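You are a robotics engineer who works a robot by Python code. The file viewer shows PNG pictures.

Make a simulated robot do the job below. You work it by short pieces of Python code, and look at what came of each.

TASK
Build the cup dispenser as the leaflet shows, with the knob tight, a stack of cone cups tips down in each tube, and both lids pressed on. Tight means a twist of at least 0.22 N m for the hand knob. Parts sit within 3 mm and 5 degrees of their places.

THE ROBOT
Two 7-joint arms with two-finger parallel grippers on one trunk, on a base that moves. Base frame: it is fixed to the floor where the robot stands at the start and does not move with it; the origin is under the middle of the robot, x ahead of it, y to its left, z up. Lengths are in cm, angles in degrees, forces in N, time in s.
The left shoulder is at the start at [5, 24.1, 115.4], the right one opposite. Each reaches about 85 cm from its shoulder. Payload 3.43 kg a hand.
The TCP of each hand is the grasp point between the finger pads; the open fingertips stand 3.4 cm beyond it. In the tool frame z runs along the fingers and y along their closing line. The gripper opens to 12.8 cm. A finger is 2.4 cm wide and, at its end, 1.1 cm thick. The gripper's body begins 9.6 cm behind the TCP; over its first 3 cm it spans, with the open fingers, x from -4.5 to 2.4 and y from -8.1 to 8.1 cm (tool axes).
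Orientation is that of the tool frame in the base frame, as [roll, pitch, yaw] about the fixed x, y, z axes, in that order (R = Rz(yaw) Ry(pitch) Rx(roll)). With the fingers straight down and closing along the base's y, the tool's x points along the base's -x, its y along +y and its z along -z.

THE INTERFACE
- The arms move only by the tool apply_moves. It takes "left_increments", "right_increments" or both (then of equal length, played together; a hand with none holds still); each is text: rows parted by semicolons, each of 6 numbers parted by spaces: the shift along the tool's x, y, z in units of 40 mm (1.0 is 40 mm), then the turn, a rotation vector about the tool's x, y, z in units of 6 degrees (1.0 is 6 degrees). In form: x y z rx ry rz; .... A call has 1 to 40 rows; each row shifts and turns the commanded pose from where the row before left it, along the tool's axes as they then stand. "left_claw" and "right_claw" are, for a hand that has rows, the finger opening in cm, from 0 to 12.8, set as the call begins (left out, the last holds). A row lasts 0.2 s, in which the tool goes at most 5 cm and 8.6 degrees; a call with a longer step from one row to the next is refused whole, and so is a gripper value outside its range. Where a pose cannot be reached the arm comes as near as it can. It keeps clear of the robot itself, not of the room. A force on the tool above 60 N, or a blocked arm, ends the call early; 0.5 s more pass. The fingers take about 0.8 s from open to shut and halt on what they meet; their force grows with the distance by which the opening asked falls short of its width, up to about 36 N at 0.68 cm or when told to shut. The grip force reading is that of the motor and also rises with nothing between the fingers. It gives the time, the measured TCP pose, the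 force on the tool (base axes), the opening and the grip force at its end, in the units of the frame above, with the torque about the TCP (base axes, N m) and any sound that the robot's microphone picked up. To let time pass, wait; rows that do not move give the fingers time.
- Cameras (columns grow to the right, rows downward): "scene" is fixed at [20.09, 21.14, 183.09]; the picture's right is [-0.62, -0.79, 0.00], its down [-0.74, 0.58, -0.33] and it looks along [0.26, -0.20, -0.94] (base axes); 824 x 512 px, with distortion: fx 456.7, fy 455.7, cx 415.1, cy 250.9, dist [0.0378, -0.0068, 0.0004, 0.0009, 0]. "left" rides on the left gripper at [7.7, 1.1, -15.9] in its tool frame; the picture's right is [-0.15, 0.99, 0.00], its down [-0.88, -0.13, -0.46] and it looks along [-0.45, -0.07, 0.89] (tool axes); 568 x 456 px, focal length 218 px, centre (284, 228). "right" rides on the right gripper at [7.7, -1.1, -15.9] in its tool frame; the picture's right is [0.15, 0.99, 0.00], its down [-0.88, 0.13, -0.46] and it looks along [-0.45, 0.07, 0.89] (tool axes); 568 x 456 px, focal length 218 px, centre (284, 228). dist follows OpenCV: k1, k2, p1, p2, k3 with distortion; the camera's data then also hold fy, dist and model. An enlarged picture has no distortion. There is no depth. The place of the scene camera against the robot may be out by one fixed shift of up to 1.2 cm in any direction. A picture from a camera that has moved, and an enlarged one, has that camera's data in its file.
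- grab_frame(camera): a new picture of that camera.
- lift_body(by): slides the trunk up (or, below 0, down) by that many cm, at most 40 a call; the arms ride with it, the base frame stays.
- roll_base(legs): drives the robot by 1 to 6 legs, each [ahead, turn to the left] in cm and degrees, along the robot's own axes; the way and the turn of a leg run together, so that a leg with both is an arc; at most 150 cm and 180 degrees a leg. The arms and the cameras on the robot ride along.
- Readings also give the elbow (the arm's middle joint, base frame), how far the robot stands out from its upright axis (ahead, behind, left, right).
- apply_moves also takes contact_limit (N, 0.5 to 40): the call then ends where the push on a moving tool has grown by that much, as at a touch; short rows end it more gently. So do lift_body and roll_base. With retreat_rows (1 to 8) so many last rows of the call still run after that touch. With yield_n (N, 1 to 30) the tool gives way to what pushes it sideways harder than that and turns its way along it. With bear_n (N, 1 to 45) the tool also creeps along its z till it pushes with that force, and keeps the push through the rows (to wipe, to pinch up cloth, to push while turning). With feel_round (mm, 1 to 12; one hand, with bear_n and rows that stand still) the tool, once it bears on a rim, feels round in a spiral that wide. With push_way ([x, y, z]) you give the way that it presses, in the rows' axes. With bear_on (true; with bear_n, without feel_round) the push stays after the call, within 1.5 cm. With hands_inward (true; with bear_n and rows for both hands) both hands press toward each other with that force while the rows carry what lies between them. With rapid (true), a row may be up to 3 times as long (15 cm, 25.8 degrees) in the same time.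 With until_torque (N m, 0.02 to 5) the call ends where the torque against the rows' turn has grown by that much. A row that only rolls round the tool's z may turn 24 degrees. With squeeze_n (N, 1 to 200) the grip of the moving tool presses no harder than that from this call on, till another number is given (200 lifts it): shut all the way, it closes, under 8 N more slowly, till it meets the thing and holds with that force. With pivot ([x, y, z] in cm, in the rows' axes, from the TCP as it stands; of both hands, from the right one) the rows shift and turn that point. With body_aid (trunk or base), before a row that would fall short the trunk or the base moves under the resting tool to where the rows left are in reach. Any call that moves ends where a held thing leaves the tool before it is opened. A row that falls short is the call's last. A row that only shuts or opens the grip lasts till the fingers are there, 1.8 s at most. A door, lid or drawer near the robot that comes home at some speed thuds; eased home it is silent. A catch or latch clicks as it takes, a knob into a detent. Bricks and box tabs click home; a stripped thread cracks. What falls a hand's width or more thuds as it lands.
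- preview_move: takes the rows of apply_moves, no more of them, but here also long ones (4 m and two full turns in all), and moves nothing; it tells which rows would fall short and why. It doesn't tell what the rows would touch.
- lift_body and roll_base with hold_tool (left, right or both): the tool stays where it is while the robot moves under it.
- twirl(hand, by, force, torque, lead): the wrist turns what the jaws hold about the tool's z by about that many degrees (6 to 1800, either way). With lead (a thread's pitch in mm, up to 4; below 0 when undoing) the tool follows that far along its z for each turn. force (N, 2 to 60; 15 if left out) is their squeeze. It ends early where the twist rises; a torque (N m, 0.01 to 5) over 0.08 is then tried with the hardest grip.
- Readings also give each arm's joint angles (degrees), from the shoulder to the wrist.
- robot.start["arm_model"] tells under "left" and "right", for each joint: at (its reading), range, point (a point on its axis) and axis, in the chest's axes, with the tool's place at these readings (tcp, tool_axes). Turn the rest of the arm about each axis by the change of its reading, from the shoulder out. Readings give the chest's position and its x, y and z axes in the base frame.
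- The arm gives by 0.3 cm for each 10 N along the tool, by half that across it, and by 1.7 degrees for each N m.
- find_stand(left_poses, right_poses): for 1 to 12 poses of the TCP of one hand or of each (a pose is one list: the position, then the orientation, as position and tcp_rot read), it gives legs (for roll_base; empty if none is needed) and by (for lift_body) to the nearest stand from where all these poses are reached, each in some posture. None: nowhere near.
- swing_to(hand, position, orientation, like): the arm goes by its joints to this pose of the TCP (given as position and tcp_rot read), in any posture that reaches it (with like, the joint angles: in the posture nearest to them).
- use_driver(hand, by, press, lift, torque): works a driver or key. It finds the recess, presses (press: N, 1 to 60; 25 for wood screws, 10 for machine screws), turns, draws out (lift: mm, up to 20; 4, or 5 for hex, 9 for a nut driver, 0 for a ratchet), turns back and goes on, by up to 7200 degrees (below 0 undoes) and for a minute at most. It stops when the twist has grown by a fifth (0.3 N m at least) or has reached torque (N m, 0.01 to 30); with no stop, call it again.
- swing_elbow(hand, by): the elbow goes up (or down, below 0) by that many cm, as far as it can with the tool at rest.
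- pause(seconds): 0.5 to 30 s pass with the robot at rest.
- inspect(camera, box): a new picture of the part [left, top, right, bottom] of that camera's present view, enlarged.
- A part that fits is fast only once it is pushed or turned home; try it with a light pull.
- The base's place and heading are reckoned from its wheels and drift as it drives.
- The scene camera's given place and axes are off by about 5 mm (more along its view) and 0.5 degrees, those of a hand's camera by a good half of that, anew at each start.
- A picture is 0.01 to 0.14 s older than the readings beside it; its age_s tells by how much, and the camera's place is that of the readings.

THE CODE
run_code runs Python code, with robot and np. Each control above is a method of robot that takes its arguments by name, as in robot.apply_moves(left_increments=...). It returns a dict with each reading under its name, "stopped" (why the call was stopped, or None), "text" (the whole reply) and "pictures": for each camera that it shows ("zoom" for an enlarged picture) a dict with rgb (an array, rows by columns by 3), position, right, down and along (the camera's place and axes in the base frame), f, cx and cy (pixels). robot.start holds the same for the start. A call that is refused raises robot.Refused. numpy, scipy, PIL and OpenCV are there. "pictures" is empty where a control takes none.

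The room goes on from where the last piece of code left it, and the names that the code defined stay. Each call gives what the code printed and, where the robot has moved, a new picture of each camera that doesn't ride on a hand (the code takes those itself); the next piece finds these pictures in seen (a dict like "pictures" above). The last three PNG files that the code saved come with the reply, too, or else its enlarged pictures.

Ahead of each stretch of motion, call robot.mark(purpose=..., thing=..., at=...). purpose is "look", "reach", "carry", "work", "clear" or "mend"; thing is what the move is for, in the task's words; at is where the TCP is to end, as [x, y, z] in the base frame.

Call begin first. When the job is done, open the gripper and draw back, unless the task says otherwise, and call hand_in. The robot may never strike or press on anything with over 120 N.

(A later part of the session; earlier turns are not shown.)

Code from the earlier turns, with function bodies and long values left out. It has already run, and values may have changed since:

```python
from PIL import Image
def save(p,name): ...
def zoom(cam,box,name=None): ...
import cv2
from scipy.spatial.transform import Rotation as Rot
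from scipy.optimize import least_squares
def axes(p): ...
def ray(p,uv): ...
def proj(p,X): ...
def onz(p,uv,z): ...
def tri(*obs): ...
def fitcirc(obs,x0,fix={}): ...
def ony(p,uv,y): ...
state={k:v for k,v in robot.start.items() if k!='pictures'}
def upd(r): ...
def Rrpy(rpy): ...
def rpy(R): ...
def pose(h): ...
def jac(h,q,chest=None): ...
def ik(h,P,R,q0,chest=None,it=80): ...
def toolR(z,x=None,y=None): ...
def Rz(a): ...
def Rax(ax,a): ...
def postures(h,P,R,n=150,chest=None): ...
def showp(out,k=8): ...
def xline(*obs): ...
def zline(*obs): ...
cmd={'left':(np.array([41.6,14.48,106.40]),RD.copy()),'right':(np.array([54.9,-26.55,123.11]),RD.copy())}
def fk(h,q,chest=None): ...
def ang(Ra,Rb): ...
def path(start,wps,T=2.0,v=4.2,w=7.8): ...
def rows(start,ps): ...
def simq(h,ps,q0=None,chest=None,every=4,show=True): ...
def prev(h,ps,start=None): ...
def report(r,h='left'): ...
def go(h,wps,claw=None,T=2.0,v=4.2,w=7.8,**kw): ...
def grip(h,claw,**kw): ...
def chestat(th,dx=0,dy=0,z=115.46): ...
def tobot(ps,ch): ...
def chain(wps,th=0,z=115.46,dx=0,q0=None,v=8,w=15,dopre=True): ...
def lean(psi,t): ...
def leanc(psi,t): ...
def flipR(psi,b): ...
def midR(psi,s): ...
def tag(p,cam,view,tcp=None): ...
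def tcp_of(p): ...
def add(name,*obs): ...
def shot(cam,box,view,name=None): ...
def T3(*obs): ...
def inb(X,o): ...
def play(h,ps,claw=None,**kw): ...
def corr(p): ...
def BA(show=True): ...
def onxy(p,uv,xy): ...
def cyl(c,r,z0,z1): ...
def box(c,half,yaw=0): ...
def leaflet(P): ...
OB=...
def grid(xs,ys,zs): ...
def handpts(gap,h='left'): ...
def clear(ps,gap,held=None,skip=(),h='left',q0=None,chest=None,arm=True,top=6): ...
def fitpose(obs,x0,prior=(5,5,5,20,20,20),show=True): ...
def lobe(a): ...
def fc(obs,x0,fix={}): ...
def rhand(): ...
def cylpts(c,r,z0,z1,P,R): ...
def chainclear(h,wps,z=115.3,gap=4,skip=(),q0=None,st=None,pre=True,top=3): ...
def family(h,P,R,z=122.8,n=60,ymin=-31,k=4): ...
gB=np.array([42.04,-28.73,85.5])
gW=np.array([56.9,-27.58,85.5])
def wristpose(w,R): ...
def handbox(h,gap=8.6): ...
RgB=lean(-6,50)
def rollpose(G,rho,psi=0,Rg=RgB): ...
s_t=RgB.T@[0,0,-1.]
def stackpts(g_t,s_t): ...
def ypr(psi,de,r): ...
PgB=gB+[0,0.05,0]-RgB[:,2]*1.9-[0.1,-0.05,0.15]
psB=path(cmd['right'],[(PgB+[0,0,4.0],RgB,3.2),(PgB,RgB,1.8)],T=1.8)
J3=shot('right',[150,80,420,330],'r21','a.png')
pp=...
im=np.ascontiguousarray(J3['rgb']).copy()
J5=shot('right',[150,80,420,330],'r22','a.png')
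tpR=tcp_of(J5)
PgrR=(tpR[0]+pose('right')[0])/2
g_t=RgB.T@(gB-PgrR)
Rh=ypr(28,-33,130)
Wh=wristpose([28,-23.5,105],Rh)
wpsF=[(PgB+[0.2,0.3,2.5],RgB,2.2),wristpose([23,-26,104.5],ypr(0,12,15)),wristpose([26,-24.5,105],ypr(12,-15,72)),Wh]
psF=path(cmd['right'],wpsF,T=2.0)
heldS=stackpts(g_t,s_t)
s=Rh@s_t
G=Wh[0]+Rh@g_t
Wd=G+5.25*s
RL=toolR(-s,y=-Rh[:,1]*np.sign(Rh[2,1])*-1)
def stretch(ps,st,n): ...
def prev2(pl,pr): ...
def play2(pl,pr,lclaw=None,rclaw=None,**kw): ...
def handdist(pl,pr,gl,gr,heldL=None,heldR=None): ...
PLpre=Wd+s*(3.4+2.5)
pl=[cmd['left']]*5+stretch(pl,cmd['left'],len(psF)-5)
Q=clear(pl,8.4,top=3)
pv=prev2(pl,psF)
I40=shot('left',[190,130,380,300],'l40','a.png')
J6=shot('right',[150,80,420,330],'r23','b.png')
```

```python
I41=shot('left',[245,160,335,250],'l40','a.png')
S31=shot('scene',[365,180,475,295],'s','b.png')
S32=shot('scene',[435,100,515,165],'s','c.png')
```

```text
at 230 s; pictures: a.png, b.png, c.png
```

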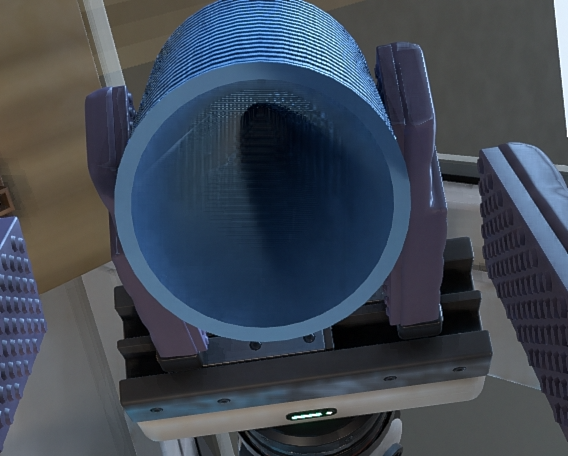

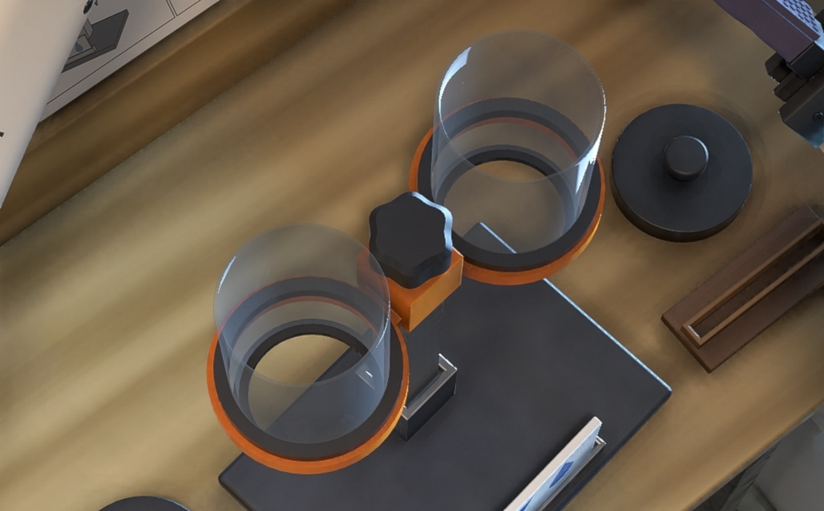

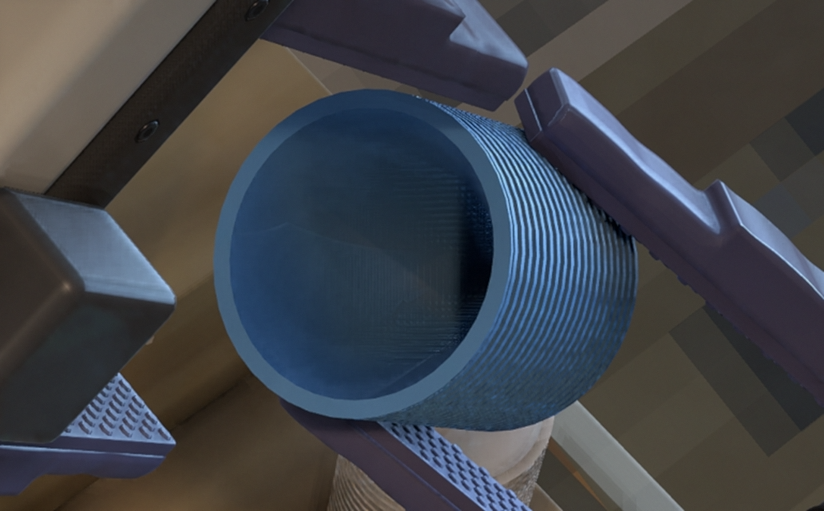

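```python
def fit3d(obs,c0,n0,r=None,freen=False):
    n0=np.array(n0,float)/np.linalg.norm(n0);a=np.cross(n0,[1,0.1,0]);a/=np.linalg.norm(a);b=np.cross(n0,a)
    rays=[ray(corr(p),uv) for p,pts in obs for uv in pts]
    def un(v):
        n=n0+(a*v[4]+b*v[5] if freen else 0);return np.array(c0)+v[:3],(3.1+v[3] if r is None else r),n/np.linalg.norm(n)
    def res(v):
        c,rr,n=un(v);o=[np.linalg.norm(o_+d*((c-o_)@n)/(d@n)-c)-rr for o_,d in rays];return np.r_[o,v*1e-3]
    s_=least_squares(res,np.zeros(6));return (*un(s_.x),float(np.sqrt(np.mean(s_.fun**2))))
ptsL=[(114,205),(150,106),(260,61),(370,102),(411,200),(372,298),(262,341),(153,300)]
ptsS=[(214,262),(255,148),(370,89),(470,130),(512,250),(465,368),(355,419),(255,375)]
ptsR=[(237,122),(262,105),(295,100),(335,107),(359,130)]
tl=tcp_of(I41)
for nm,o,rr in(('L',[(I41,ptsL)],3.08),('L+S',[(I41,ptsL),(S32,ptsS)],None)):
    c,rad,n,e=fit3d(o,Wd,s,rr);print(nm,c,rad,e,'in left tool',tl[1].T@(c-tl[0]))
c,rad,n,e=fit3d([(I41,ptsL),(S32,ptsS)],Wd,s,None,True);print(c,rad,'n in tool',tl[1].T@n,e)
print('from right pose',tl[1].T@(tcp_of(J6)[0]+tcp_of(J6)[1]@(g_t+5.25*s_t)-tl[0]),tl[1].T@tcp_of(J6)[1]@s_t)
fR=fc([(S31,[(434,107),(458,54),(520,31),(582,54),(606,107),(582,160),(525,182),(460,162)])],[45,-5,107.5,3.5],fix={'z':107.5});print('tube R',fR)
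fL=fc([(S31,[(215,305),(240,249),(303,224),(365,248),(391,305),(366,362),(303,387),(240,362)])],[43,7,107.5,3.5],fix={'z':107.5});print('tube L',fL)
print('ledge R',fc([(S31,[(443,205),(462,173),(503,159),(545,175),(565,212)])],[45,-5,95.9,2.9],fix={'z':95.9,'r':2.87}),'ledge L',fc([(S31,[(248,390),(266,351),(311,334),(352,352)])],[43,7,95.9,2.9],fix={'z':95.9,'r':2.87}))
```

```text
L [ 46.773  -9.812 123.421] 3.08 0.019273362087991523 in left tool [-0.144  0.11   5.567]
L+S [ 46.707  -9.971 123.262] 3.1059337356426227 0.026799122282934355 in left tool [-0.217  0.133  5.788]
[ 46.71   -9.975 123.26 ] 3.1045859318906666 n in tool [ 0.006  0.013 -1.   ] 0.026348442520412508
from right pose [-0.177  0.014  5.988] [-0.005  0.004 -1.   ]
tube R (array([ 44.868,  -5.126, 107.5  ,   3.476]), 0.053)
tube L (array([ 43.426,   7.103, 107.5  ,   3.443]), 0.025)
ledge R (array([44.787, -5.042, 95.9  ,  2.87 ]), 0.011) ledge L (array([43.365,  7.297, 95.9  ,  2.87 ]), 0.064)
at 230 s; pictures: none, as the robot has not moved
```

```python
PL=cmd['left'][0]+RL@np.array([-0.19,0.09,3.75])
robot.mark(purpose='reach',thing='blue stack of cone cups',at=list(map(float,PL)))
r=go('left',[(PL,RL)],v=1.8,T=1.5,claw=7.6)
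r=grip('left',0.0,squeeze_n=18)
print(state['right_wrist_force'],state['right_mean force'] if 'right_mean force' in state else '')
I42=shot('left',[225,140,355,270],'l42','a.png')
J7=shot('right',[200,90,370,260],'r24','b.png')
```

```text
t 231.7 stopped: None | pos [ 46.81  -8.82 124.65] dev [ 0.25  -0.105  0.017] 0.17 deg F [0.3, 0.4, -0.7] T [-0.01, 0.0, 0.03] gap 7.59 grip 0.1
  q [105.4, 17.4, -74.3, 81.4, -65.1, 73.2, 65.9] elbow [33.78, 31.26, 131.18] chest [0.05, -0.05, 122.43]
   left joints allow a turn about the tool's z of : [240.0, -160.0]
t 233.3 stopped: None | pos [ 46.66  -8.78 124.61] dev [ 0.1   -0.065 -0.023] 0.13 deg F [-0.4, 0.7, -0.6] T [-0.01, 0.01, 0.01] gap 6.02 grip 18.1
  q [105.4, 17.5, -74.3, 81.3, -65.1, 73.4, 65.8] elbow [33.78, 31.26, 131.18] chest [0.04, -0.05, 122.43]
   left_mean force : [-0.02, 0.35, 0.01]
   right_mean force : [-0.02, -0.26, -0.2]
   left joints allow a turn about the tool's z of : [240.0, -160.0]
[0.1, -0.8, -1.0] [-0.02, -0.26, -0.2]
at 233 s; pictures: scene, a.png, b.png
```

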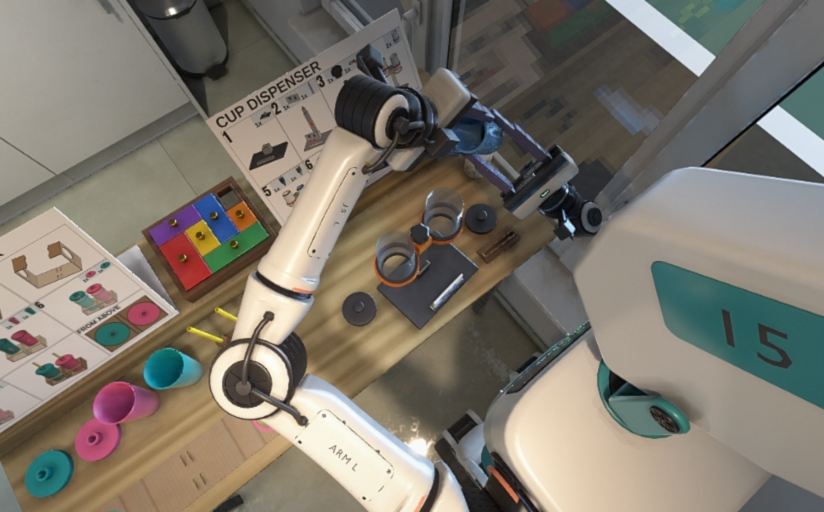

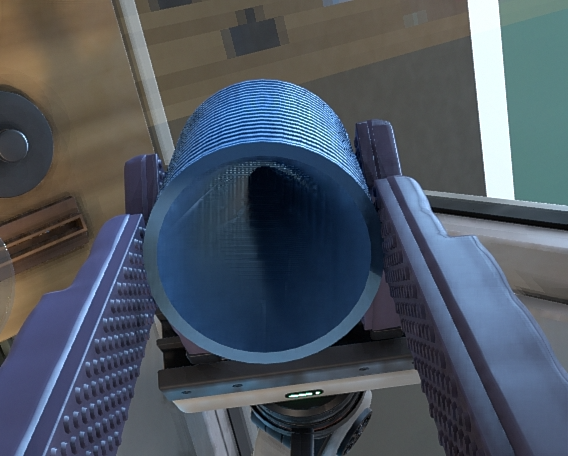

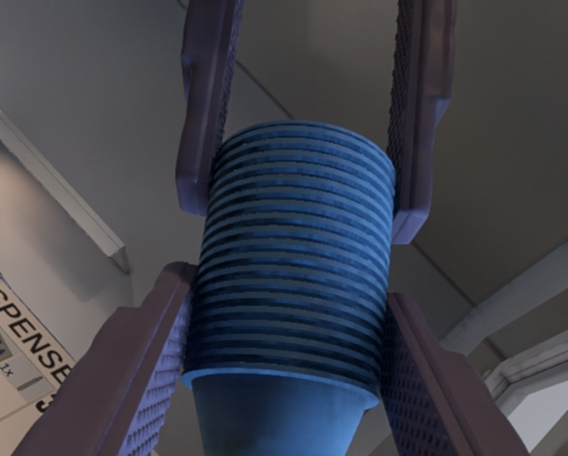

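```python
robot.mark(purpose='clear',thing='blue stack of cone cups',at=list(map(float,Wh[0]-Rh[:,2]*6)))
r=grip('right',8.8)
I43=shot('left',[225,140,355,270],'l43','a.png')
tl=tcp_of(I43)
c,rad,n,e=fit3d([(I43,[(142,246),(178,170),(262,141),(348,170),(384,248),(350,327),(264,363),(178,327)])],Wd,s,3.105);w_t=tl[1].T@(c-tl[0]);print(w_t,e)
tR=np.array([44.85,-5.11,0]);tL=np.array([43.42,7.15,0])
del OB['blue'],OB['bluec']
w_t=np.array([w_t[0],0,2.1]);sL=np.array([0,0,-1.])
heldL=stackpts(w_t-5.25*sL,sL)
RL2=toolR([0,0,-1],y=[-0.15,-1,0])
PL2=np.array([tR[0],tR[1],107.5+1.2+15.55])-RL2@w_t;print(PL2)
RgW=lean(-6,50);PgW=gW-RgW[:,2]*1.9-[0.1,-0.1,0.15];preW=PgW-RgW[:,2]*6
pr=path(cmd['right'],[(Wh[0]-Rh[:,2]*6.5,Rh,3),wristpose([24.5,-23.5,104.5],ypr(10,-5,60)),(preW+[-2,0.5,2],RgW),(preW,RgW,2.5)],T=1.8)
pl=path(cmd['left'],[(PL2+[0,0,0.6],RL2),(PL2-[0,0,7.5],RL2,2.5)],T=2.0,w=5,v=3)
pl=[cmd['left']]*4+stretch(pl,cmd['left'],len(pr)-4)
Q=clear(pr,8.8,h='right',top=5);simq('right',pr,every=4)
Q=clear(pl,6.0,heldL,top=4,skip=('tubeR',));print(np.round(Q[-1]))
for p,R in pl[4:]:print(np.round(p+R@(w_t-15.55*sL)-tR,1),end='')
print();print(handdist(pl,pr,6.0,8.8,heldL));print(prev2(pl,pr))
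```

```text
t 234.1 stopped: None | pos [ 45.4  -14.32 117.89] dev [-0.076 -0.112  0.037] 0.30 deg F [0.3, 0.2, 0.1] T [-0.02, 0.0, 0.01] gap 8.76 grip 0.0
  q [-11.0, -2.9, 0.4, 131.3, 100.7, -26.2, 42.4] elbow [1.22, -22.5, 91.53] chest [0.04, -0.05, 122.43]
   left_mean force : [0.13, 0.35, 0.07]
   right_mean force : [-0.29, -0.11, -0.23]
   right joints allow a turn about the tool's z of : [180.0, 0.0]
[-0.026 -0.038  2.133] 0.023889828789151017
[ 44.876  -5.114 126.35 ]
rows 25 [(('finger', 'white'), (2.6, 24)), (('finger', 'whitec'), (3.5, 24)), (('elbow', 'window'), (3.9, 23)), (('finger', 'tubeR'), (4.3, 5)), (('upper', 'window'), (4.9, 23))]
0 [ 44.8 -14.6 117.4] [-13.  -3.   1. 132. 104. -27.  39.] elb [  0. -23.  92.] wr [ 27. -24. 105.] 
4 [ 41.9 -17.2 112.9] [-23.   0.   6. 135. 109. -30.  24.] elb [ -5. -25.  93.] wr [ 23. -27. 102.] 
8 [ 44.6 -18.3 110. ] [-22.   7.   3. 137.  72. -21.  34.] elb [ -5. -28.  93.] wr [ 23. -27. 104.] 
12 [ 47.2 -19.3 107. ] [-19.  -3.   1. 137.  34. -26.  32.] elb [ -3. -23.  93.] wr [ 24. -24. 105.] 
16 [ 48.1 -21.9 101.5] [-15.   2.   4. 137.  19. -47.  28.] elb [ -1. -26.  92.] wr [ 25. -26. 107.] 
20 [ 48.5 -24.9  95.4] [ -7.  10.  -1. 134.   6. -69.  22.] elb [  4. -30.  92.] wr [ 29. -26. 108.] 
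24 [ 50.8 -26.8  90.4] [ -1.  13.  -6. 123.  -1. -73.  18.] elb [  7. -31.  92.] wr [ 33. -25. 106.] 
rows 25 [(('held', 'ringR'), (1.4, 24)), (('held', 'knob'), (3.0, 24)), (('held', 'post'), (4.6, 24)), (('held', 'tubeL'), (6.2, 24))]
[115.  -1. -88.  66. -67. 102.  61.]
[  2.3 -14.7 111. ][  2.2 -14.2 110.8][  2.  -13.4 110.5][  1.8 -12.3 110.2][  1.6 -11.2 109.9][  1.4 -10.1 109.6][  1.2  -9.  109.4][  1.   -7.8 109.2][  0.8  -6.6 109.1][  0.7  -5.4 109. ][  0.5  -4.1 109. ][  0.3  -2.9 109. ][  0.2  -1.7 109. ][  0.1  -0.8 108.7][  0.   -0.2 108. ][  0.   -0.1 106.6][ -0.    0.  105.1][ -0.    0.  103.6][ -0.    0.  102.4][ -0.    0.  101.6][ -0.    0.  101.2]
[1.3, 1.3, 2.4, 2.5, 1.8, 1.7, 2.0, 1.8, 1.1, 1.7, 2.4, 3.4, 4.5, 5.5, 6.6, 8.4, 10.5, 12.3, 13.1, 12.8, 12.4, 11.7, 11.2, 11.3, 11.3]
every row is in reach
at 234 s; pictures: scene, a.png
```

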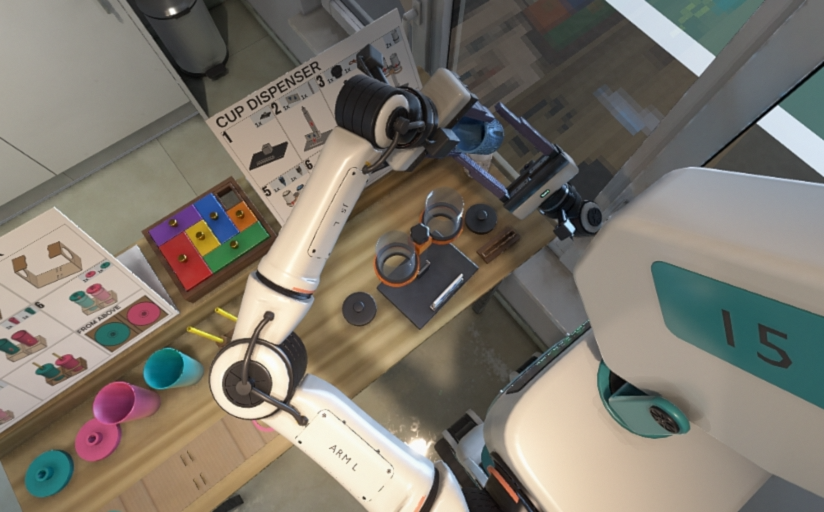

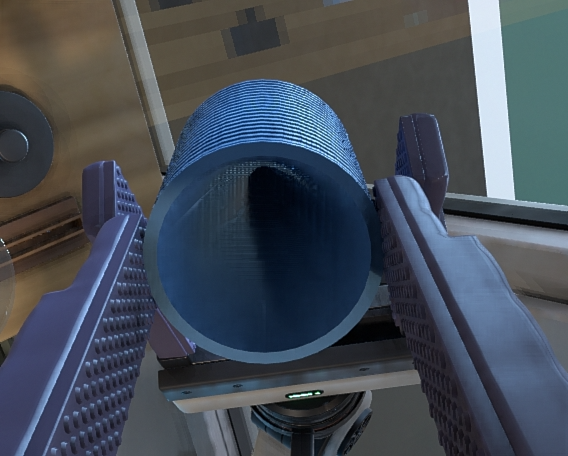

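```python
pr=path(cmd['right'],[(Wh[0]-Rh[:,2]*7.5,Rh,3),wristpose([22,-24,101.5],ypr(6,-2,80)),(preW+[-3,0.8,3],ypr(-4,33,15)),(preW,RgW,2.5)],T=1.8)
pl=path(cmd['left'],[(PL2+[0,0,0.6],RL2),(PL2-[0,0,7.5],RL2,2.5)],T=2.0,w=5,v=3)
pl=[cmd['left']]*4+stretch(pl,cmd['left'],min(len(pr)-4,18));pl=pl+[pl[-1]]*(len(pr)-len(pl))
Q=clear(pr,8.8,h='right',top=5);simq('right',pr,every=4)
hd=handdist(pl,pr,6.0,8.8,heldL);print(hd);pv=prev2(pl,pr);print(pv)
if min(hd[3:])>2.2 and pv.startswith('every'):
    robot.mark(purpose='carry',thing='blue stack of cone cups',at=list(map(float,PL2-[0,0,15.3])))
    r=play2(pl,pr)
    I44=shot('left',[215,120,365,270],'l44','a.png')
    S33=shot('scene',[400,160,490,255],'s','b.png')
    J8=shot('right',[150,60,420,310],'r25','c.png')
    print(tcp_of(I44)[0],cmd['left'][0],tcp_of(J8)[0],cmd['right'][0])
```

```text
rows 25 [(('elbow', 'window'), (1.8, 24)), (('finger', 'white'), (2.6, 24)), (('upper', 'window'), (2.8, 24)), (('finger', 'whitec'), (3.5, 24)), (('forearm', 'window'), (3.8, 24))]
0 [ 44.8 -14.5 117.4] [-13.  -3.   1. 132. 104. -27.  39.] elb [  0. -23.  92.] wr [ 27. -24. 105.] 
4 [ 40.9 -17.9 111.8] [-26.  -1.   8. 135. 114. -31.  23.] elb [ -7. -24.  94.] wr [ 22. -27. 101.] 
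8 [ 43.3 -19.8 106.8] [-28.   6.   4. 137.  75. -16.  36.] elb [ -8. -28.  94.] wr [ 21. -27. 102.] 
12 [ 45.6 -21.8 101.9] [-26.  -3.   2. 136.  28. -22.  49.] elb [ -7. -23.  94.] wr [ 22. -25. 102.] 
16 [ 46.6 -23.7  98.1] [-20.   3.   4. 137.  15. -43.  42.] elb [ -4. -26.  93.] wr [ 24. -26. 105.] 
20 [ 47.5 -25.6  94.4] [-12.  10.  -2. 134.   1. -62.  33.] elb [  1. -29.  92.] wr [ 27. -25. 106.] 
24 [ 50.8 -26.8  90.4] [ -0.  17.  -8. 123.  -0. -73.  22.] elb [  7. -33.  93.] wr [ 33. -25. 106.] 
[1.3, 1.3, 2.6, 3.5, 3.3, 3.0, 2.7, 3.4, 4.0, 4.8, 6.4, 8.0, 9.6, 11.0, 12.4, 13.7, 14.5, 14.0, 13.4, 13.1, 12.6, 11.9, 11.5, 11.3, 11.3]
right hand would fall short: row 20, 21, 22, 23, 24, 25 (row 20: joint 5 at its end (1 is at the shoulder); short by 1.0 cm and 7.0 degrees; another posture of the arm reaches the last pose; with body_aid the robot looks for a place from which the rows are in reach)
at 234 s; pictures: scene
```

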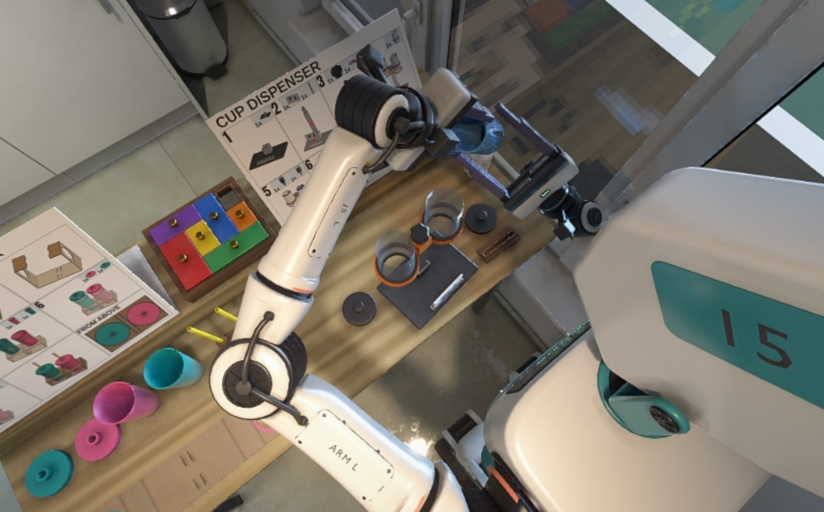

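```python
cands={}
for nm,(w_,e_,psiW) in {'a':([22.5,-25.5,102],(16,6,62),-10),'b':([22.5,-26,102],(18,10,55),-10),'c':([22,-26.5,102],(20,0,70),-12),'d':([22.5,-26,103],(14,16,45),-12)}.items():
    RgW=lean(psiW,50);PgW=gW-RgW[:,2]*1.9-[0.1,-0.1,0.15];preW=PgW-RgW[:,2]*6
    pr=path(cmd['right'],[(Wh[0]-Rh[:,2]*7.5,Rh,3),wristpose(w_,ypr(*e_)),(preW+[-1.5,0.5,1.5],RgW),(preW,RgW,2.5)],T=1.8)
    pl=path(cmd['left'],[(PL2+[0,0,0.6],RL2),(PL2-[0,0,7.5],RL2,2.5)],T=2.0,w=5,v=3)
    pl=[cmd['left']]*4+stretch(pl,cmd['left'],min(len(pr)-4,18));pl=pl+[pl[-1]]*(len(pr)-len(pl))
    Q=clear(pr,8.8,h='right',top=5);print(nm,np.round(Q[-1]),'min j6',np.round(np.abs(np.array(Q)[:,5]).min()),'max j2',np.round(np.array(Q)[:,1].max()))
    hd=handdist(pl,pr,6.0,8.8,heldL);print(hd[:12]);print(prev2(pl,pr)[:150]);cands[nm]=(pl,pr,RgW,PgW,preW)
```

```text
rows 24 [(('finger', 'white'), (2.6, 23)), (('finger', 'whitec'), (3.6, 23)), (('finger', 'tubeR'), (3.8, 4)), (('elbow', 'window'), (4.4, 9)), (('upper', 'window'), (5.4, 9))]
a [ -0.   8.  -6. 123.  -8. -74.  18.] min j6 24.0 max j2 11.0
[1.3, 1.4, 2.7, 3.4, 2.9, 2.4, 2.2, 2.1, 2.3, 1.9, 2.7, 4.3]
every row is in reach
rows 24 [(('finger', 'white'), (2.6, 23)), (('elbow', 'window'), (3.5, 9)), (('finger', 'whitec'), (3.6, 23)), (('finger', 'tubeR'), (3.7, 5)), (('upper', 'window'), (4.5, 9))]
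b [ -0.   7.  -6. 123.  -8. -74.  18.] min j6 27.0 max j2 13.0
[1.3, 1.4, 2.6, 3.4, 2.9, 2.5, 2.3, 2.3, 2.5, 2.0, 2.5, 4.0]
every row is in reach
rows 24 [(('finger', 'white'), (2.6, 23)), (('finger', 'whitec'), (3.6, 23)), (('finger', 'tubeR'), (3.7, 5)), (('elbow', 'window'), (5.4, 9)), (('finger', 'ringR'), (5.5, 8))]
c [  0.   7.  -8. 123. -11. -75.  21.] min j6 24.0 max j2 9.0
[1.3, 1.4, 2.6, 3.4, 3.0, 2.5, 2.2, 2.1, 2.3, 1.9, 2.4, 3.6]
every row is in reach
rows 24 [(('elbow', 'window'), (1.7, 10)), (('finger', 'white'), (2.6, 23)), (('upper', 'window'), (2.7, 10)), (('finger', 'whitec'), (3.6, 23)), (('forearm', 'window'), (3.7, 10))]
d [  0.   6.  -7. 123. -11. -75.  20.] min j6 27.0 max j2 16.0
[1.3, 1.4, 2.6, 3.5, 3.1, 2.7, 2.6, 2.7, 3.1, 2.8, 3.3, 4.6]
every row is in reach
at 234 s; pictures: scene
```

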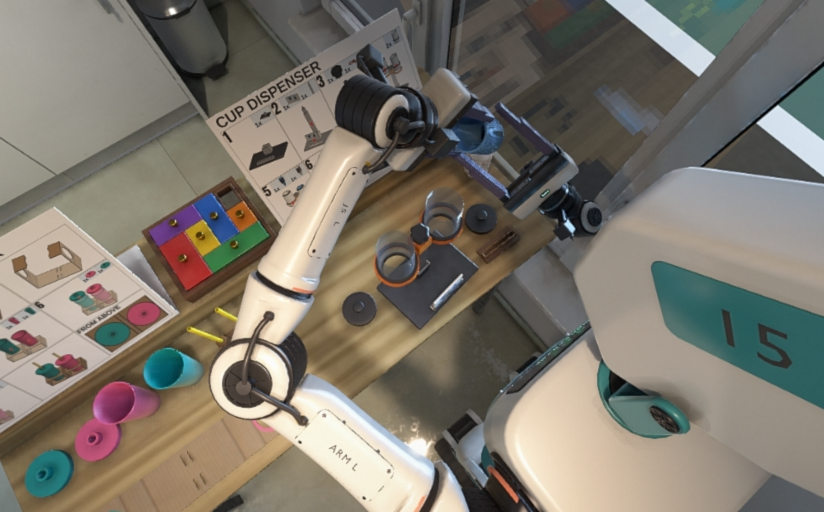

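```python
_,pr,RgW,PgW,preW=cands['a']
pl=path(cmd['left'],[(PL2+[0,0,0.6],RL2),(PL2-[0,0,7.5],RL2,2.0)],T=2.0,w=6,v=3)
pl=[cmd['left']]*3+pl;print(len(pl),len(pr));pl=pl+[pl[-1]]*(len(pr)-len(pl))
hd=handdist(pl,pr,6.0,8.8,heldL);print(hd);pv=prev2(pl,pr);print(pv)
for p,R in pl[3:17]:print(np.round(p+R@(w_t-15.55*sL)-tR,1),end='')
if min(hd[3:])>2.2 and pv.startswith('every'):
    robot.mark(purpose='carry',thing='blue stack of cone cups',at=list(map(float,PL2-[0,0,15.3])))
    r=play2(pl,pr)
    I44=shot('left',[215,120,365,270],'l44','a.png')
    S33=shot('scene',[400,160,490,255],'s','b.png')
    J8=shot('right',[150,60,420,310],'r25','c.png')
    print(tcp_of(I44)[0],cmd['left'][0],tcp_of(J8)[0],cmd['right'][0])
```

```text
16 24
[1.3, 1.4, 2.7, 3.5, 3.6, 3.0, 3.6, 5.0, 6.4, 8.1, 9.4, 9.7, 9.5, 9.5, 9.5, 10.0, 10.9, 11.2, 11.1, 10.8, 10.3, 9.7, 10.1, 10.4]
every row is in reach
[  2.2 -14.5 110.9][  1.9 -13.  110.4][  1.5 -10.9 109.8][  1.2  -8.8 109.4][  0.8  -6.6 109.1][  0.5  -4.3 109. ][  0.2  -2.  109.1][  0.1  -0.4 108.6][ -0.    0.  107.1][ -0.    0.  105.2][ -0.    0.  103.2][ -0.    0.  101.7][ -0.    0.  101.2][ -0.    0.  101.2]t 239.2 stopped: None | pos [ 44.95  -5.15 118.84] dev [ 0.074 -0.036 -0.01 ] 0.28 deg F [-0.6, 0.1, -1.2] T [0.03, -0.03, -0.03] gap 6.02 grip 18.1
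  q [117.6, -0.8, -91.7, 66.1, -63.8, 98.9, 59.9] elbow [32.58, 21.85, 136.49] chest [0.05, -0.06, 122.51]
   left joints allow a turn about the tool's z of : [230.0, -130.0]
   right joints allow a turn about the tool's z of : [20.0, -300.0]
t 239.2 stopped: None | pos [ 50.75 -26.54  90.72] dev [-0.09  -0.111  0.292] 0.17 deg F [-0.1, -0.4, -0.7] T [0.0, 0.03, 0.03] gap 8.76 grip 0.2
  q [-0.3, 8.4, -6.4, 123.1, -7.3, -74.2, 19.0] elbow [6.81, -28.35, 91.77] chest [0.05, -0.06, 122.51]
   left joints allow a turn about the tool's z of : [230.0, -130.0]
   right joints allow a turn about the tool's z of : [20.0, -300.0]
[ 44.821  -5.041 118.89 ] [ 44.876  -5.114 118.85 ] [ 50.704 -26.372  90.908] [ 50.84  -26.429  90.428]
at 239 s; pictures: scene, a.png, b.png, c.png
```

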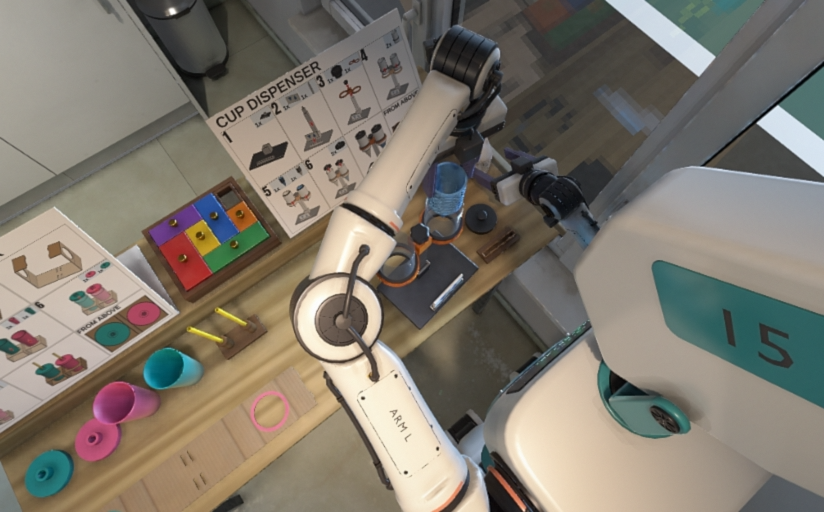

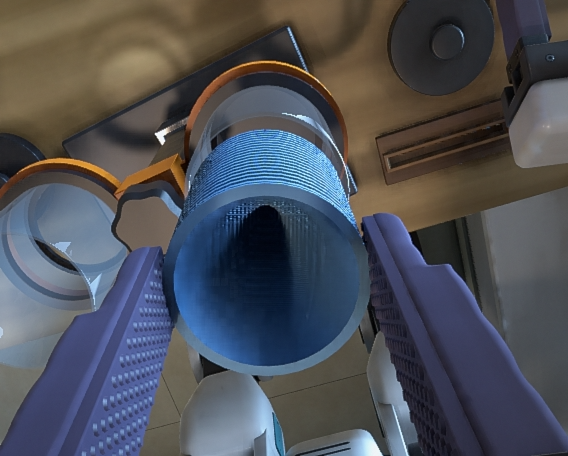

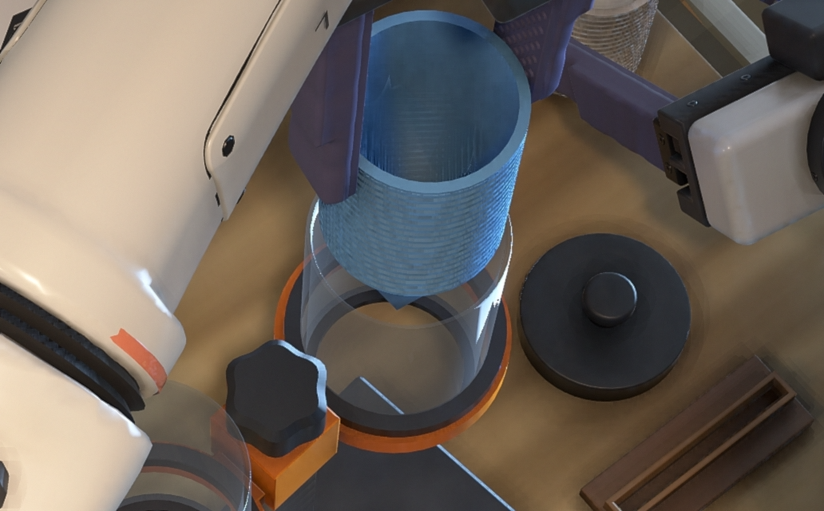

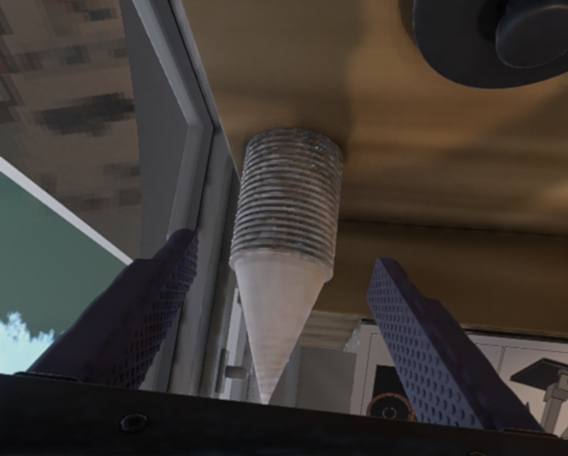

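```python
zw=116.75
f=fc([(S33,[(432,10),(495,35),(531,105),(505,167),(432,194),(378,178),(380,28)])],[45,-5,zw,3.1],fix={'z':zw});print('wide',f[0]-[tR[0],tR[1],0,0],f[1])
f=fc([(S33,[(320,225),(345,270),(410,296),(470,280),(500,245)])],[45,-5,zw-7.3,3.1],fix={'z':zw-7.25,'r':3.1});print('low rim',f[0]-[tR[0],tR[1],0,0],f[1])
print('tip',onz(corr(S33),(401,309),zw-15.5)-tR)
f=fc([(S33,[(307,232),(335,293),(410,323),(480,300),(513,240),(318,197)])],[45,-5,107.5,3.5],fix={'z':107.5});print('tube',f[0]-[tR[0],tR[1],0,0],f[1])
f=fc([(I44,[(186,198),(205,158),(262,130),(320,150),(345,190)])],[45,-5,zw-7.3,3.1],fix={'z':zw-7.25,'r':3.1});print('L low rim',f[0]-[tR[0],tR[1],0,0],f[1])
f=fc([(I44,[(163,275),(195,206),(264,183),(335,207),(369,278),(340,347),(266,375),(195,347)])],[45,-5,zw,3.1],fix={'z':zw});print('L wide',f[0]-[tR[0],tR[1],0,0],f[1])
f=fc([(I44,[(187,170),(215,133),(262,116),(310,128),(345,170)])],[45,-5,107.5,3.5],fix={'z':107.5,'r':3.47});print('L tube',f[0]-[tR[0],tR[1],0,0],f[1])
```

```text
wide [  0.001  -0.134 116.75    3.054] 0.062
low rim [ -0.009   0.011 109.5     3.1  ] 0.012
tip [ -0.028  -0.145 101.25 ]
tube [  0.122  -0.189 107.5     3.436] 0.048
L low rim [  0.02   0.09 109.5    3.1 ] 0.046
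L wide [ -0.065   0.115 116.75    3.087] 0.03
L tube [ -0.167   0.155 107.5     3.47 ] 0.03
at 239 s; pictures: none, as the robot has not moved
```

```python
p1=cmd['left'][0].copy();p1[2]=111.15
robot.mark(purpose='carry',thing='blue stack of cone cups',at=list(map(float,p1)))
r=go('left',[(p1,None,0.5)],T=1,contact_limit=3)
I45=shot('left',[215,120,365,270],'l45','a.png')
S34=shot('scene',[400,160,490,255],'s','b.png')
```

```text
t 243.0 stopped: None | pos [ 45.2   -5.15 111.  ] dev [ 0.324 -0.036 -0.15 ] 0.23 deg F [-0.7, -0.4, 0.3] T [0.02, 0.02, -0.01] gap 6.02 grip 18.1
  q [111.0, 1.1, -95.8, 73.9, -68.4, 90.8, 63.2] elbow [34.03, 22.84, 133.47] chest [0.04, -0.05, 122.51]
   left joints allow a turn about the tool's z of : [230.0, -130.0]
at 243 s; pictures: scene, a.png, b.png
```

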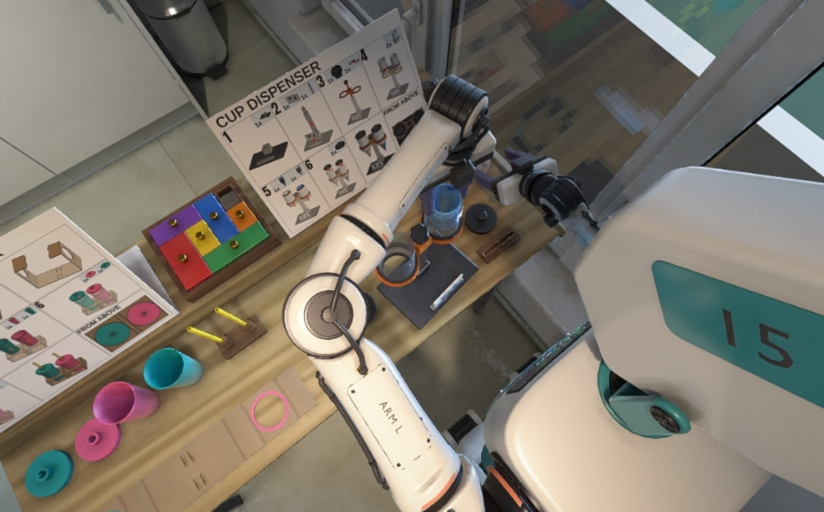

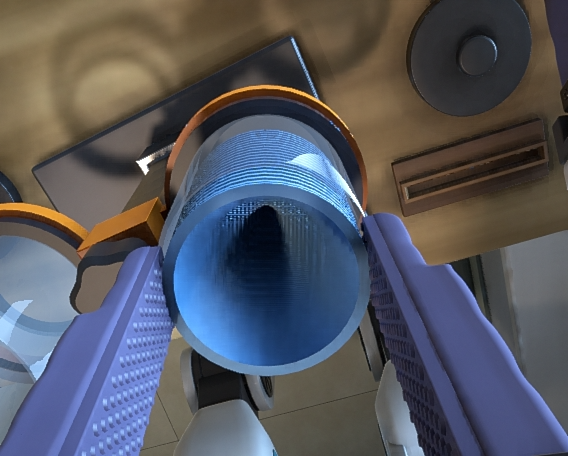

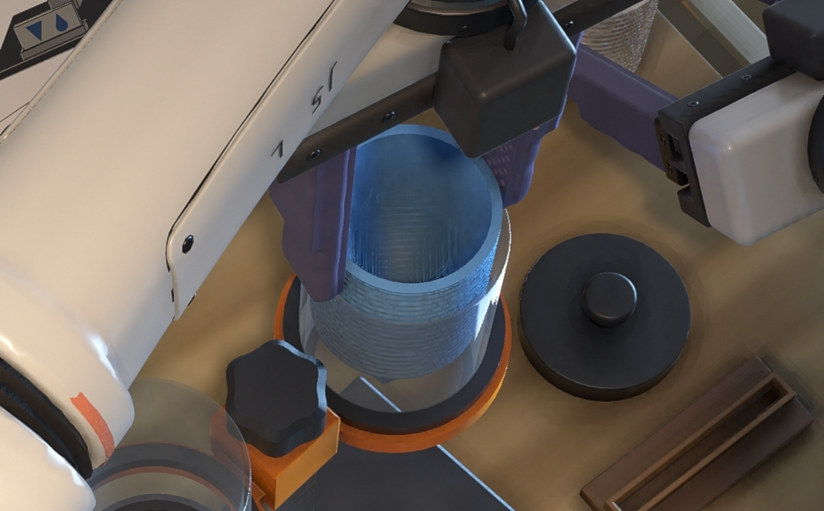

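```python
robot.mark(purpose='clear',thing='blue stack of cone cups',at=list(map(float,cmd['left'][0])))
r=grip('left',8.0);print([ (k,v) for k,v in r.items() if 'sound' in k or 'heard' in k])
I46=shot('left',[215,120,365,270],'l46','a.png')
S35=shot('scene',[400,160,490,255],'s','b.png')
J9=tag(robot.grab_frame(camera='right')['pictures']['right'],'right','r26');save(J9,'c.png')
```

```text
t 243.8 stopped: None | pos [ 45.24  -5.21 111.18] dev [ 0.364 -0.096  0.03 ] 0.23 deg F [0.1, -0.1, -0.5] T [0.03, 0.01, -0.01] gap 8.03 grip 0.1
  q [111.1, 1.1, -95.8, 73.8, -68.4, 90.9, 63.2] elbow [34.03, 22.84, 133.47] chest [0.04, -0.05, 122.51]
   left_mean force : [0.3, 0.18, -0.38]
   right_mean force : [0.09, 0.13, 0.1]
   left joints allow a turn about the tool's z of : [230.0, -130.0]
[]
at 244 s; pictures: scene, a.png, b.png, c.png
```

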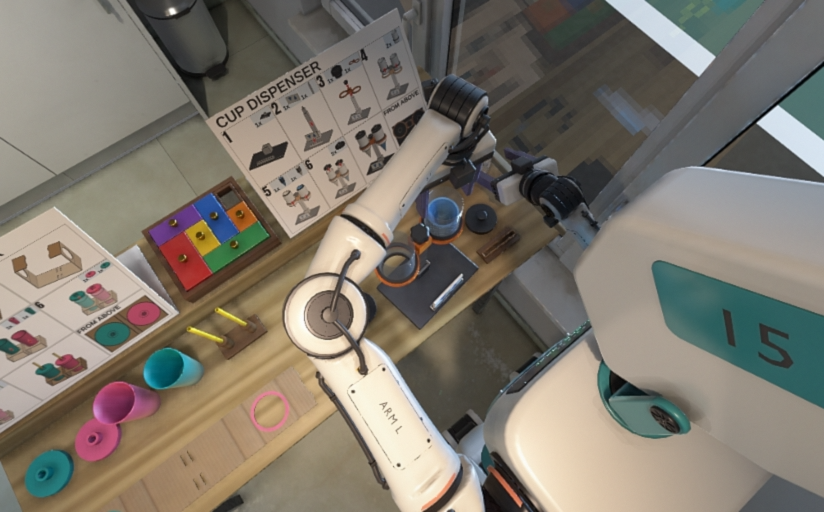

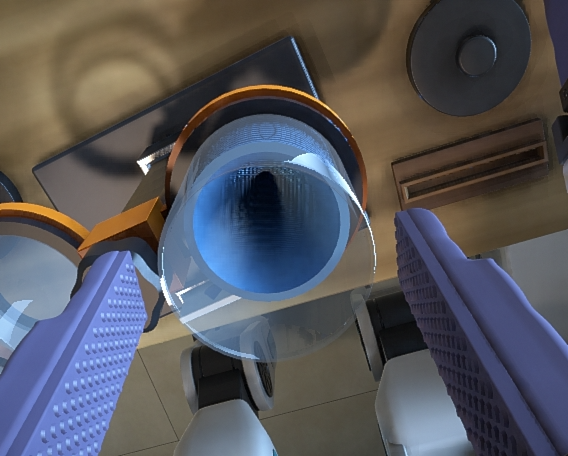

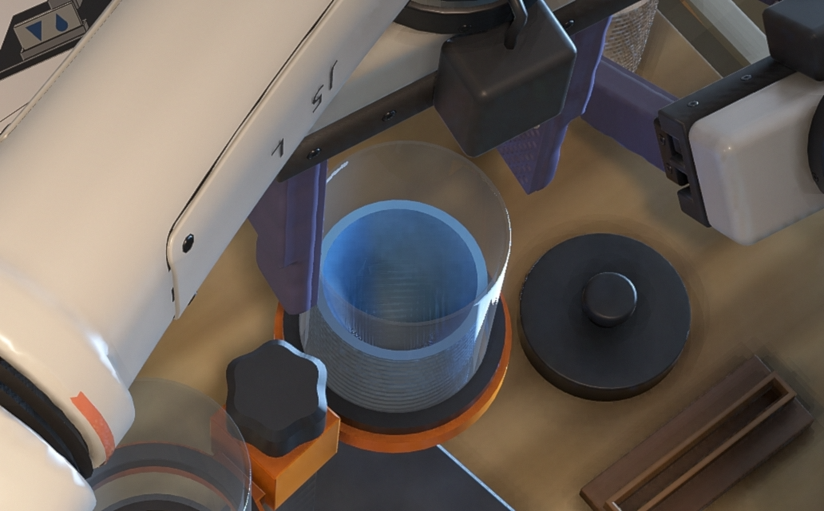

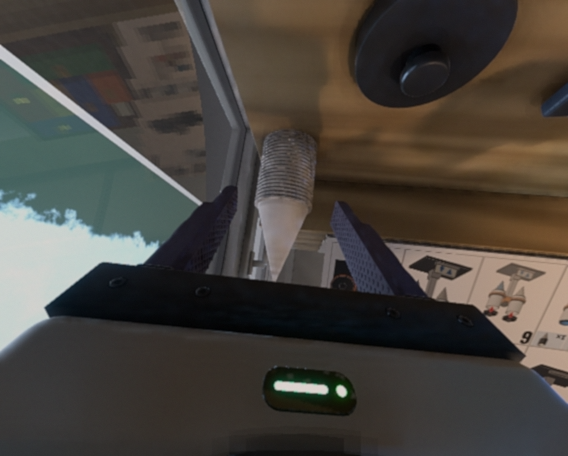

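```python
c,rad,n,e=fit3d([(I46,[(184,228),(207,172),(265,153),(325,173),(350,228),(327,280),(267,301),(208,280)]),(S35,[(320,278),(343,222),(402,200),(463,222),(487,280),(462,338),(403,360),(345,337)])],[45,-5,103],[0,0,1]);print('blue wide end',c,rad,e)
J10=shot('right',[240,120,340,290],'r25','a.png')
print(proj(corr(J8),[[56.9,-27.58,87.55],[56.9,-27.58,95.8]]),'seen (281,268)')
t,R=tcp_of(J8);print(R.T@(gW-t))
PgW=gW-RgW[:,2]*1.9-[-0.05,-0.05,0.3]
robot.mark(purpose='reach',thing='white stack of cone cups',at=list(map(float,PgW)))
r=go('right',[(PgW,RgW)],v=2.4,T=1.6)
J11=shot('right',[150,80,420,330],'r27','a.png')
print(tcp_of(J11)[0],PgW)
r=grip('right',0.0,squeeze_n=12)
J12=shot('right',[150,80,420,330],'r28','b.png')
```

```text
blue wide end [ 44.968  -5.209 103.692] 3.012498076580929 0.07519620902740433
[[277.1   268.277]
 [259.523 407.938]] seen (281,268)
[ 0.085 -0.126  8.311]
t 245.2 stopped: None | pos [ 55.45 -27.3   86.46] dev [-0.067 -0.023  0.039] 0.22 deg F [-0.6, 0.3, 0.1] T [-0.03, 0.01, -0.02] gap 8.76 grip 0.1
  q [4.5, 8.2, -6.1, 108.8, -6.7, -64.6, 19.5] elbow [9.38, -28.4, 91.91] chest [0.04, -0.05, 122.51]
   right joints allow a turn about the tool's z of : [30.0, -300.0]
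[ 55.464 -27.233  86.695] [ 55.517 -27.277  86.421]
t 247.6 stopped: None | pos [ 55.46 -27.3   86.46] dev [-0.057 -0.023  0.039] 0.28 deg F [-0.1, 0.0, 0.5] T [-0.03, 0.01, 0.03] gap 6.1 grip 10.2
  q [4.5, 8.2, -6.1, 108.8, -6.6, -64.6, 19.5] elbow [9.38, -28.4, 91.91] chest [0.04, -0.05, 122.51]
   left_mean force : [-0.12, 0.02, 0.0]
   right_mean force : [0.04, 0.08, -0.07]
   right joints allow a turn about the tool's z of : [30.0, -300.0]
at 248 s; pictures: scene, a.png, b.png
```

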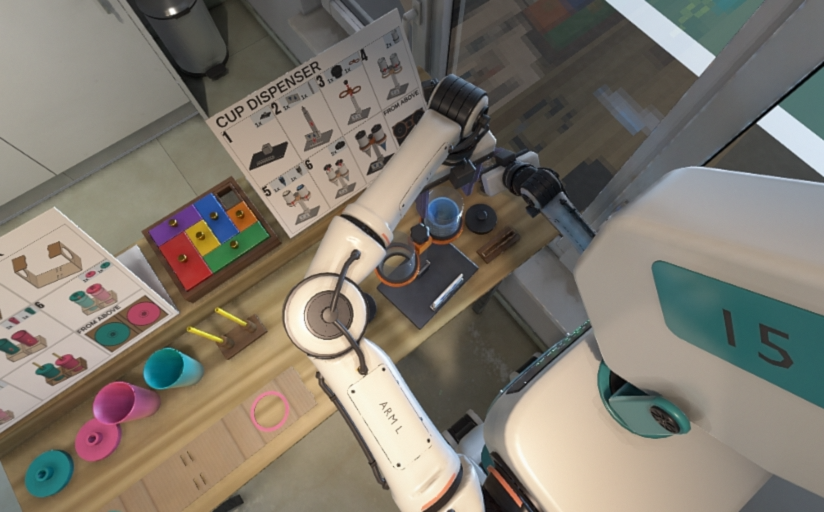

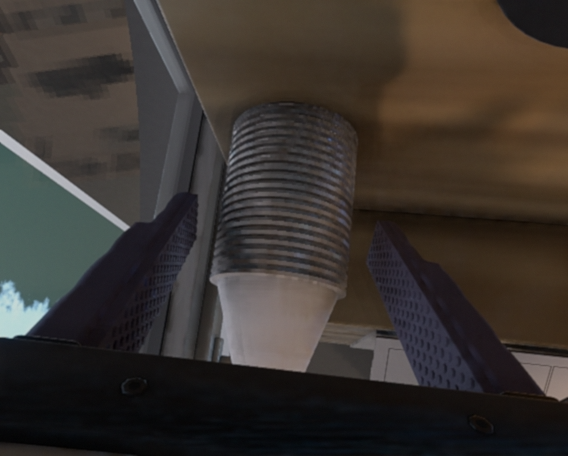

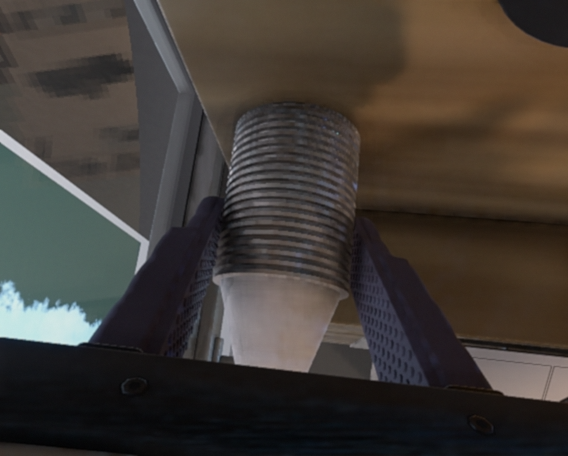

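```python
tpR=tcp_of(J12);PgrR=(tpR[0]+pose('right')[0])/2
g_t=RgW.T@(gW-PgrR);print(g_t);g_t[1]=0
heldS=stackpts(g_t,s_t)
OB['coneR']=cyl(tR,2.0,87.5,96)
wpsF=[(PgW+[-0.5,0.3,2.5],RgW,2.2),wristpose([29,-24.5,105],ypr(0,14,15)),wristpose([27,-24,105],ypr(12,-15,72)),Wh]
psF=path(cmd['right'],wpsF,T=2.0)
Q=clear(psF[2:],6.2,heldS,h='right',skip=('white','whitec'),top=8);print(np.round(Q[-1]),'min j6',np.abs(np.array(Q)[:,5]).min())
s=Rh@s_t;G=Wh[0]+Rh@g_t;Wd=G+5.25*s
PLpre=Wd+s*(3.4+2.5)+RL@[-0.15,0.05,0]
p0=cmd['left'][0]
pl=path(cmd['left'],[(p0+[0,0,3],None,2.5),(PLpre+s*2.0,RL),(PLpre,RL,0.8)],T=2,v=3,w=5)
print(len(pl),len(psF));pl=stretch(pl,cmd['left'],len(psF)-3);pl+= [pl[-1]]*3
Q=clear(pl[1:],8.2,top=3);print(np.round(Q[-1]))
hd=handdist(pl,psF,8.2,6.1,None,heldS);print(hd);pv=prev2(pl,psF);print(pv)
if min(hd)>2.3 and pv.startswith('every'):
    robot.mark(purpose='carry',thing='white stack of cone cups',at=list(map(float,Wh[0])))
    r=play2(pl,psF)
    I47=shot('left',[245,160,335,250],'l47','a.png')
    J13=shot('right',[150,80,420,330],'r29','b.png')
    S36=shot('scene',[435,100,515,165],'s','c.png')
    S37=shot('scene',[365,180,475,295],'s')
```

```text
[-0.115 -0.057  1.815]
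rows 22 [(('elbow', 'window'), (-7.6, 21)), (('upper', 'window'), (-6.6, 21)), (('forearm', 'window'), (-5.6, 21)), (('held', 'leaflet'), (2.9, 0)), (('held', 'table'), (4.5, 0)), (('held', 'shelf'), (4.5, 0)), (('body', 'tubeR'), (5.4, 21)), (('finger', 'tubeR'), (5.6, 18))]
[ -2.  37. -24. 131.  73.  20.  85.] min j6 3.106584969306207
14 24
rows 23 [(('finger', 'tubeR'), (1.7, 0)), (('finger', 'tubeL'), (3.8, 0)), (('finger', 'knob'), (4.7, 0))]
[111.  21. -77.  81. -59.  74.  64.]
[11.0, 10.1, 9.3, 9.3, 9.5, 9.8, 10.1, 10.6, 11.3, 12.1, 12.8, 13.6, 13.7, 13.5, 12.8, 11.4, 9.8, 8.3, 7.1, 6.1, 4.8, 3.8, 3.0, 2.7]
every row is in reach
t 253.3 stopped: stopped in row 23 (right hand): the arm was blocked (forearm on something outside); the commanded pose is now the measured one | pos [ 46.74  -6.45 127.37] dev [ 0.4   -0.059  0.06 ] 0.11 deg F [0.0, 0.1, 0.1] T [-0.02, -0.02, 0.0] gap 8.03 grip 0.1
  q [110.3, 20.4, -76.6, 80.4, -59.4, 74.9, 63.6] elbow [32.67, 33.03, 133.25] chest [0.06, -0.11, 122.52]
   left joints allow a turn about the tool's z of : [240.0, -150.0]
   right joints allow a turn about the tool's z of : [200.0, -360.0]
   the right forearm leant on something, up to 46 N : 
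   hardest press of base, trunk or arm so far : 45 N
   stops so far : 1
   stopped in row 23 (right hand) : the arm was blocked (forearm on something outside); the commanded pose is now the measured one
t 253.3 stopped: stopped in row 23 (right hand): the arm was blocked (forearm on something outside); the commanded pose is now the measured one | pos [ 46.22 -14.14 116.32] dev [ 0.744  0.068 -1.533] 14.99 deg F [0.0, 0.2, 0.7] T [-0.02, -0.01, 0.05] gap 6.1 grip 10.0
  q [-8.4, 23.0, -14.0, 132.3, 75.6, 3.2, 62.8] elbow [2.98, -35.39, 93.96] chest [0.06, -0.11, 122.52]
   left joints allow a turn about the tool's z of : [240.0, -150.0]
   right joints allow a turn about the tool's z of : [200.0, -360.0]
   the right forearm leant on something, up to 46 N : 
   hardest press of base, trunk or arm so far : 45 N
   stops so far : 1
   stopped in row 23 (right hand) : the arm was blocked (forearm on something outside); the commanded pose is now the measured one
at 253 s; hardest press of base, trunk or arm so far: 45 N; pictures: scene, a.png, b.png, c.png
```

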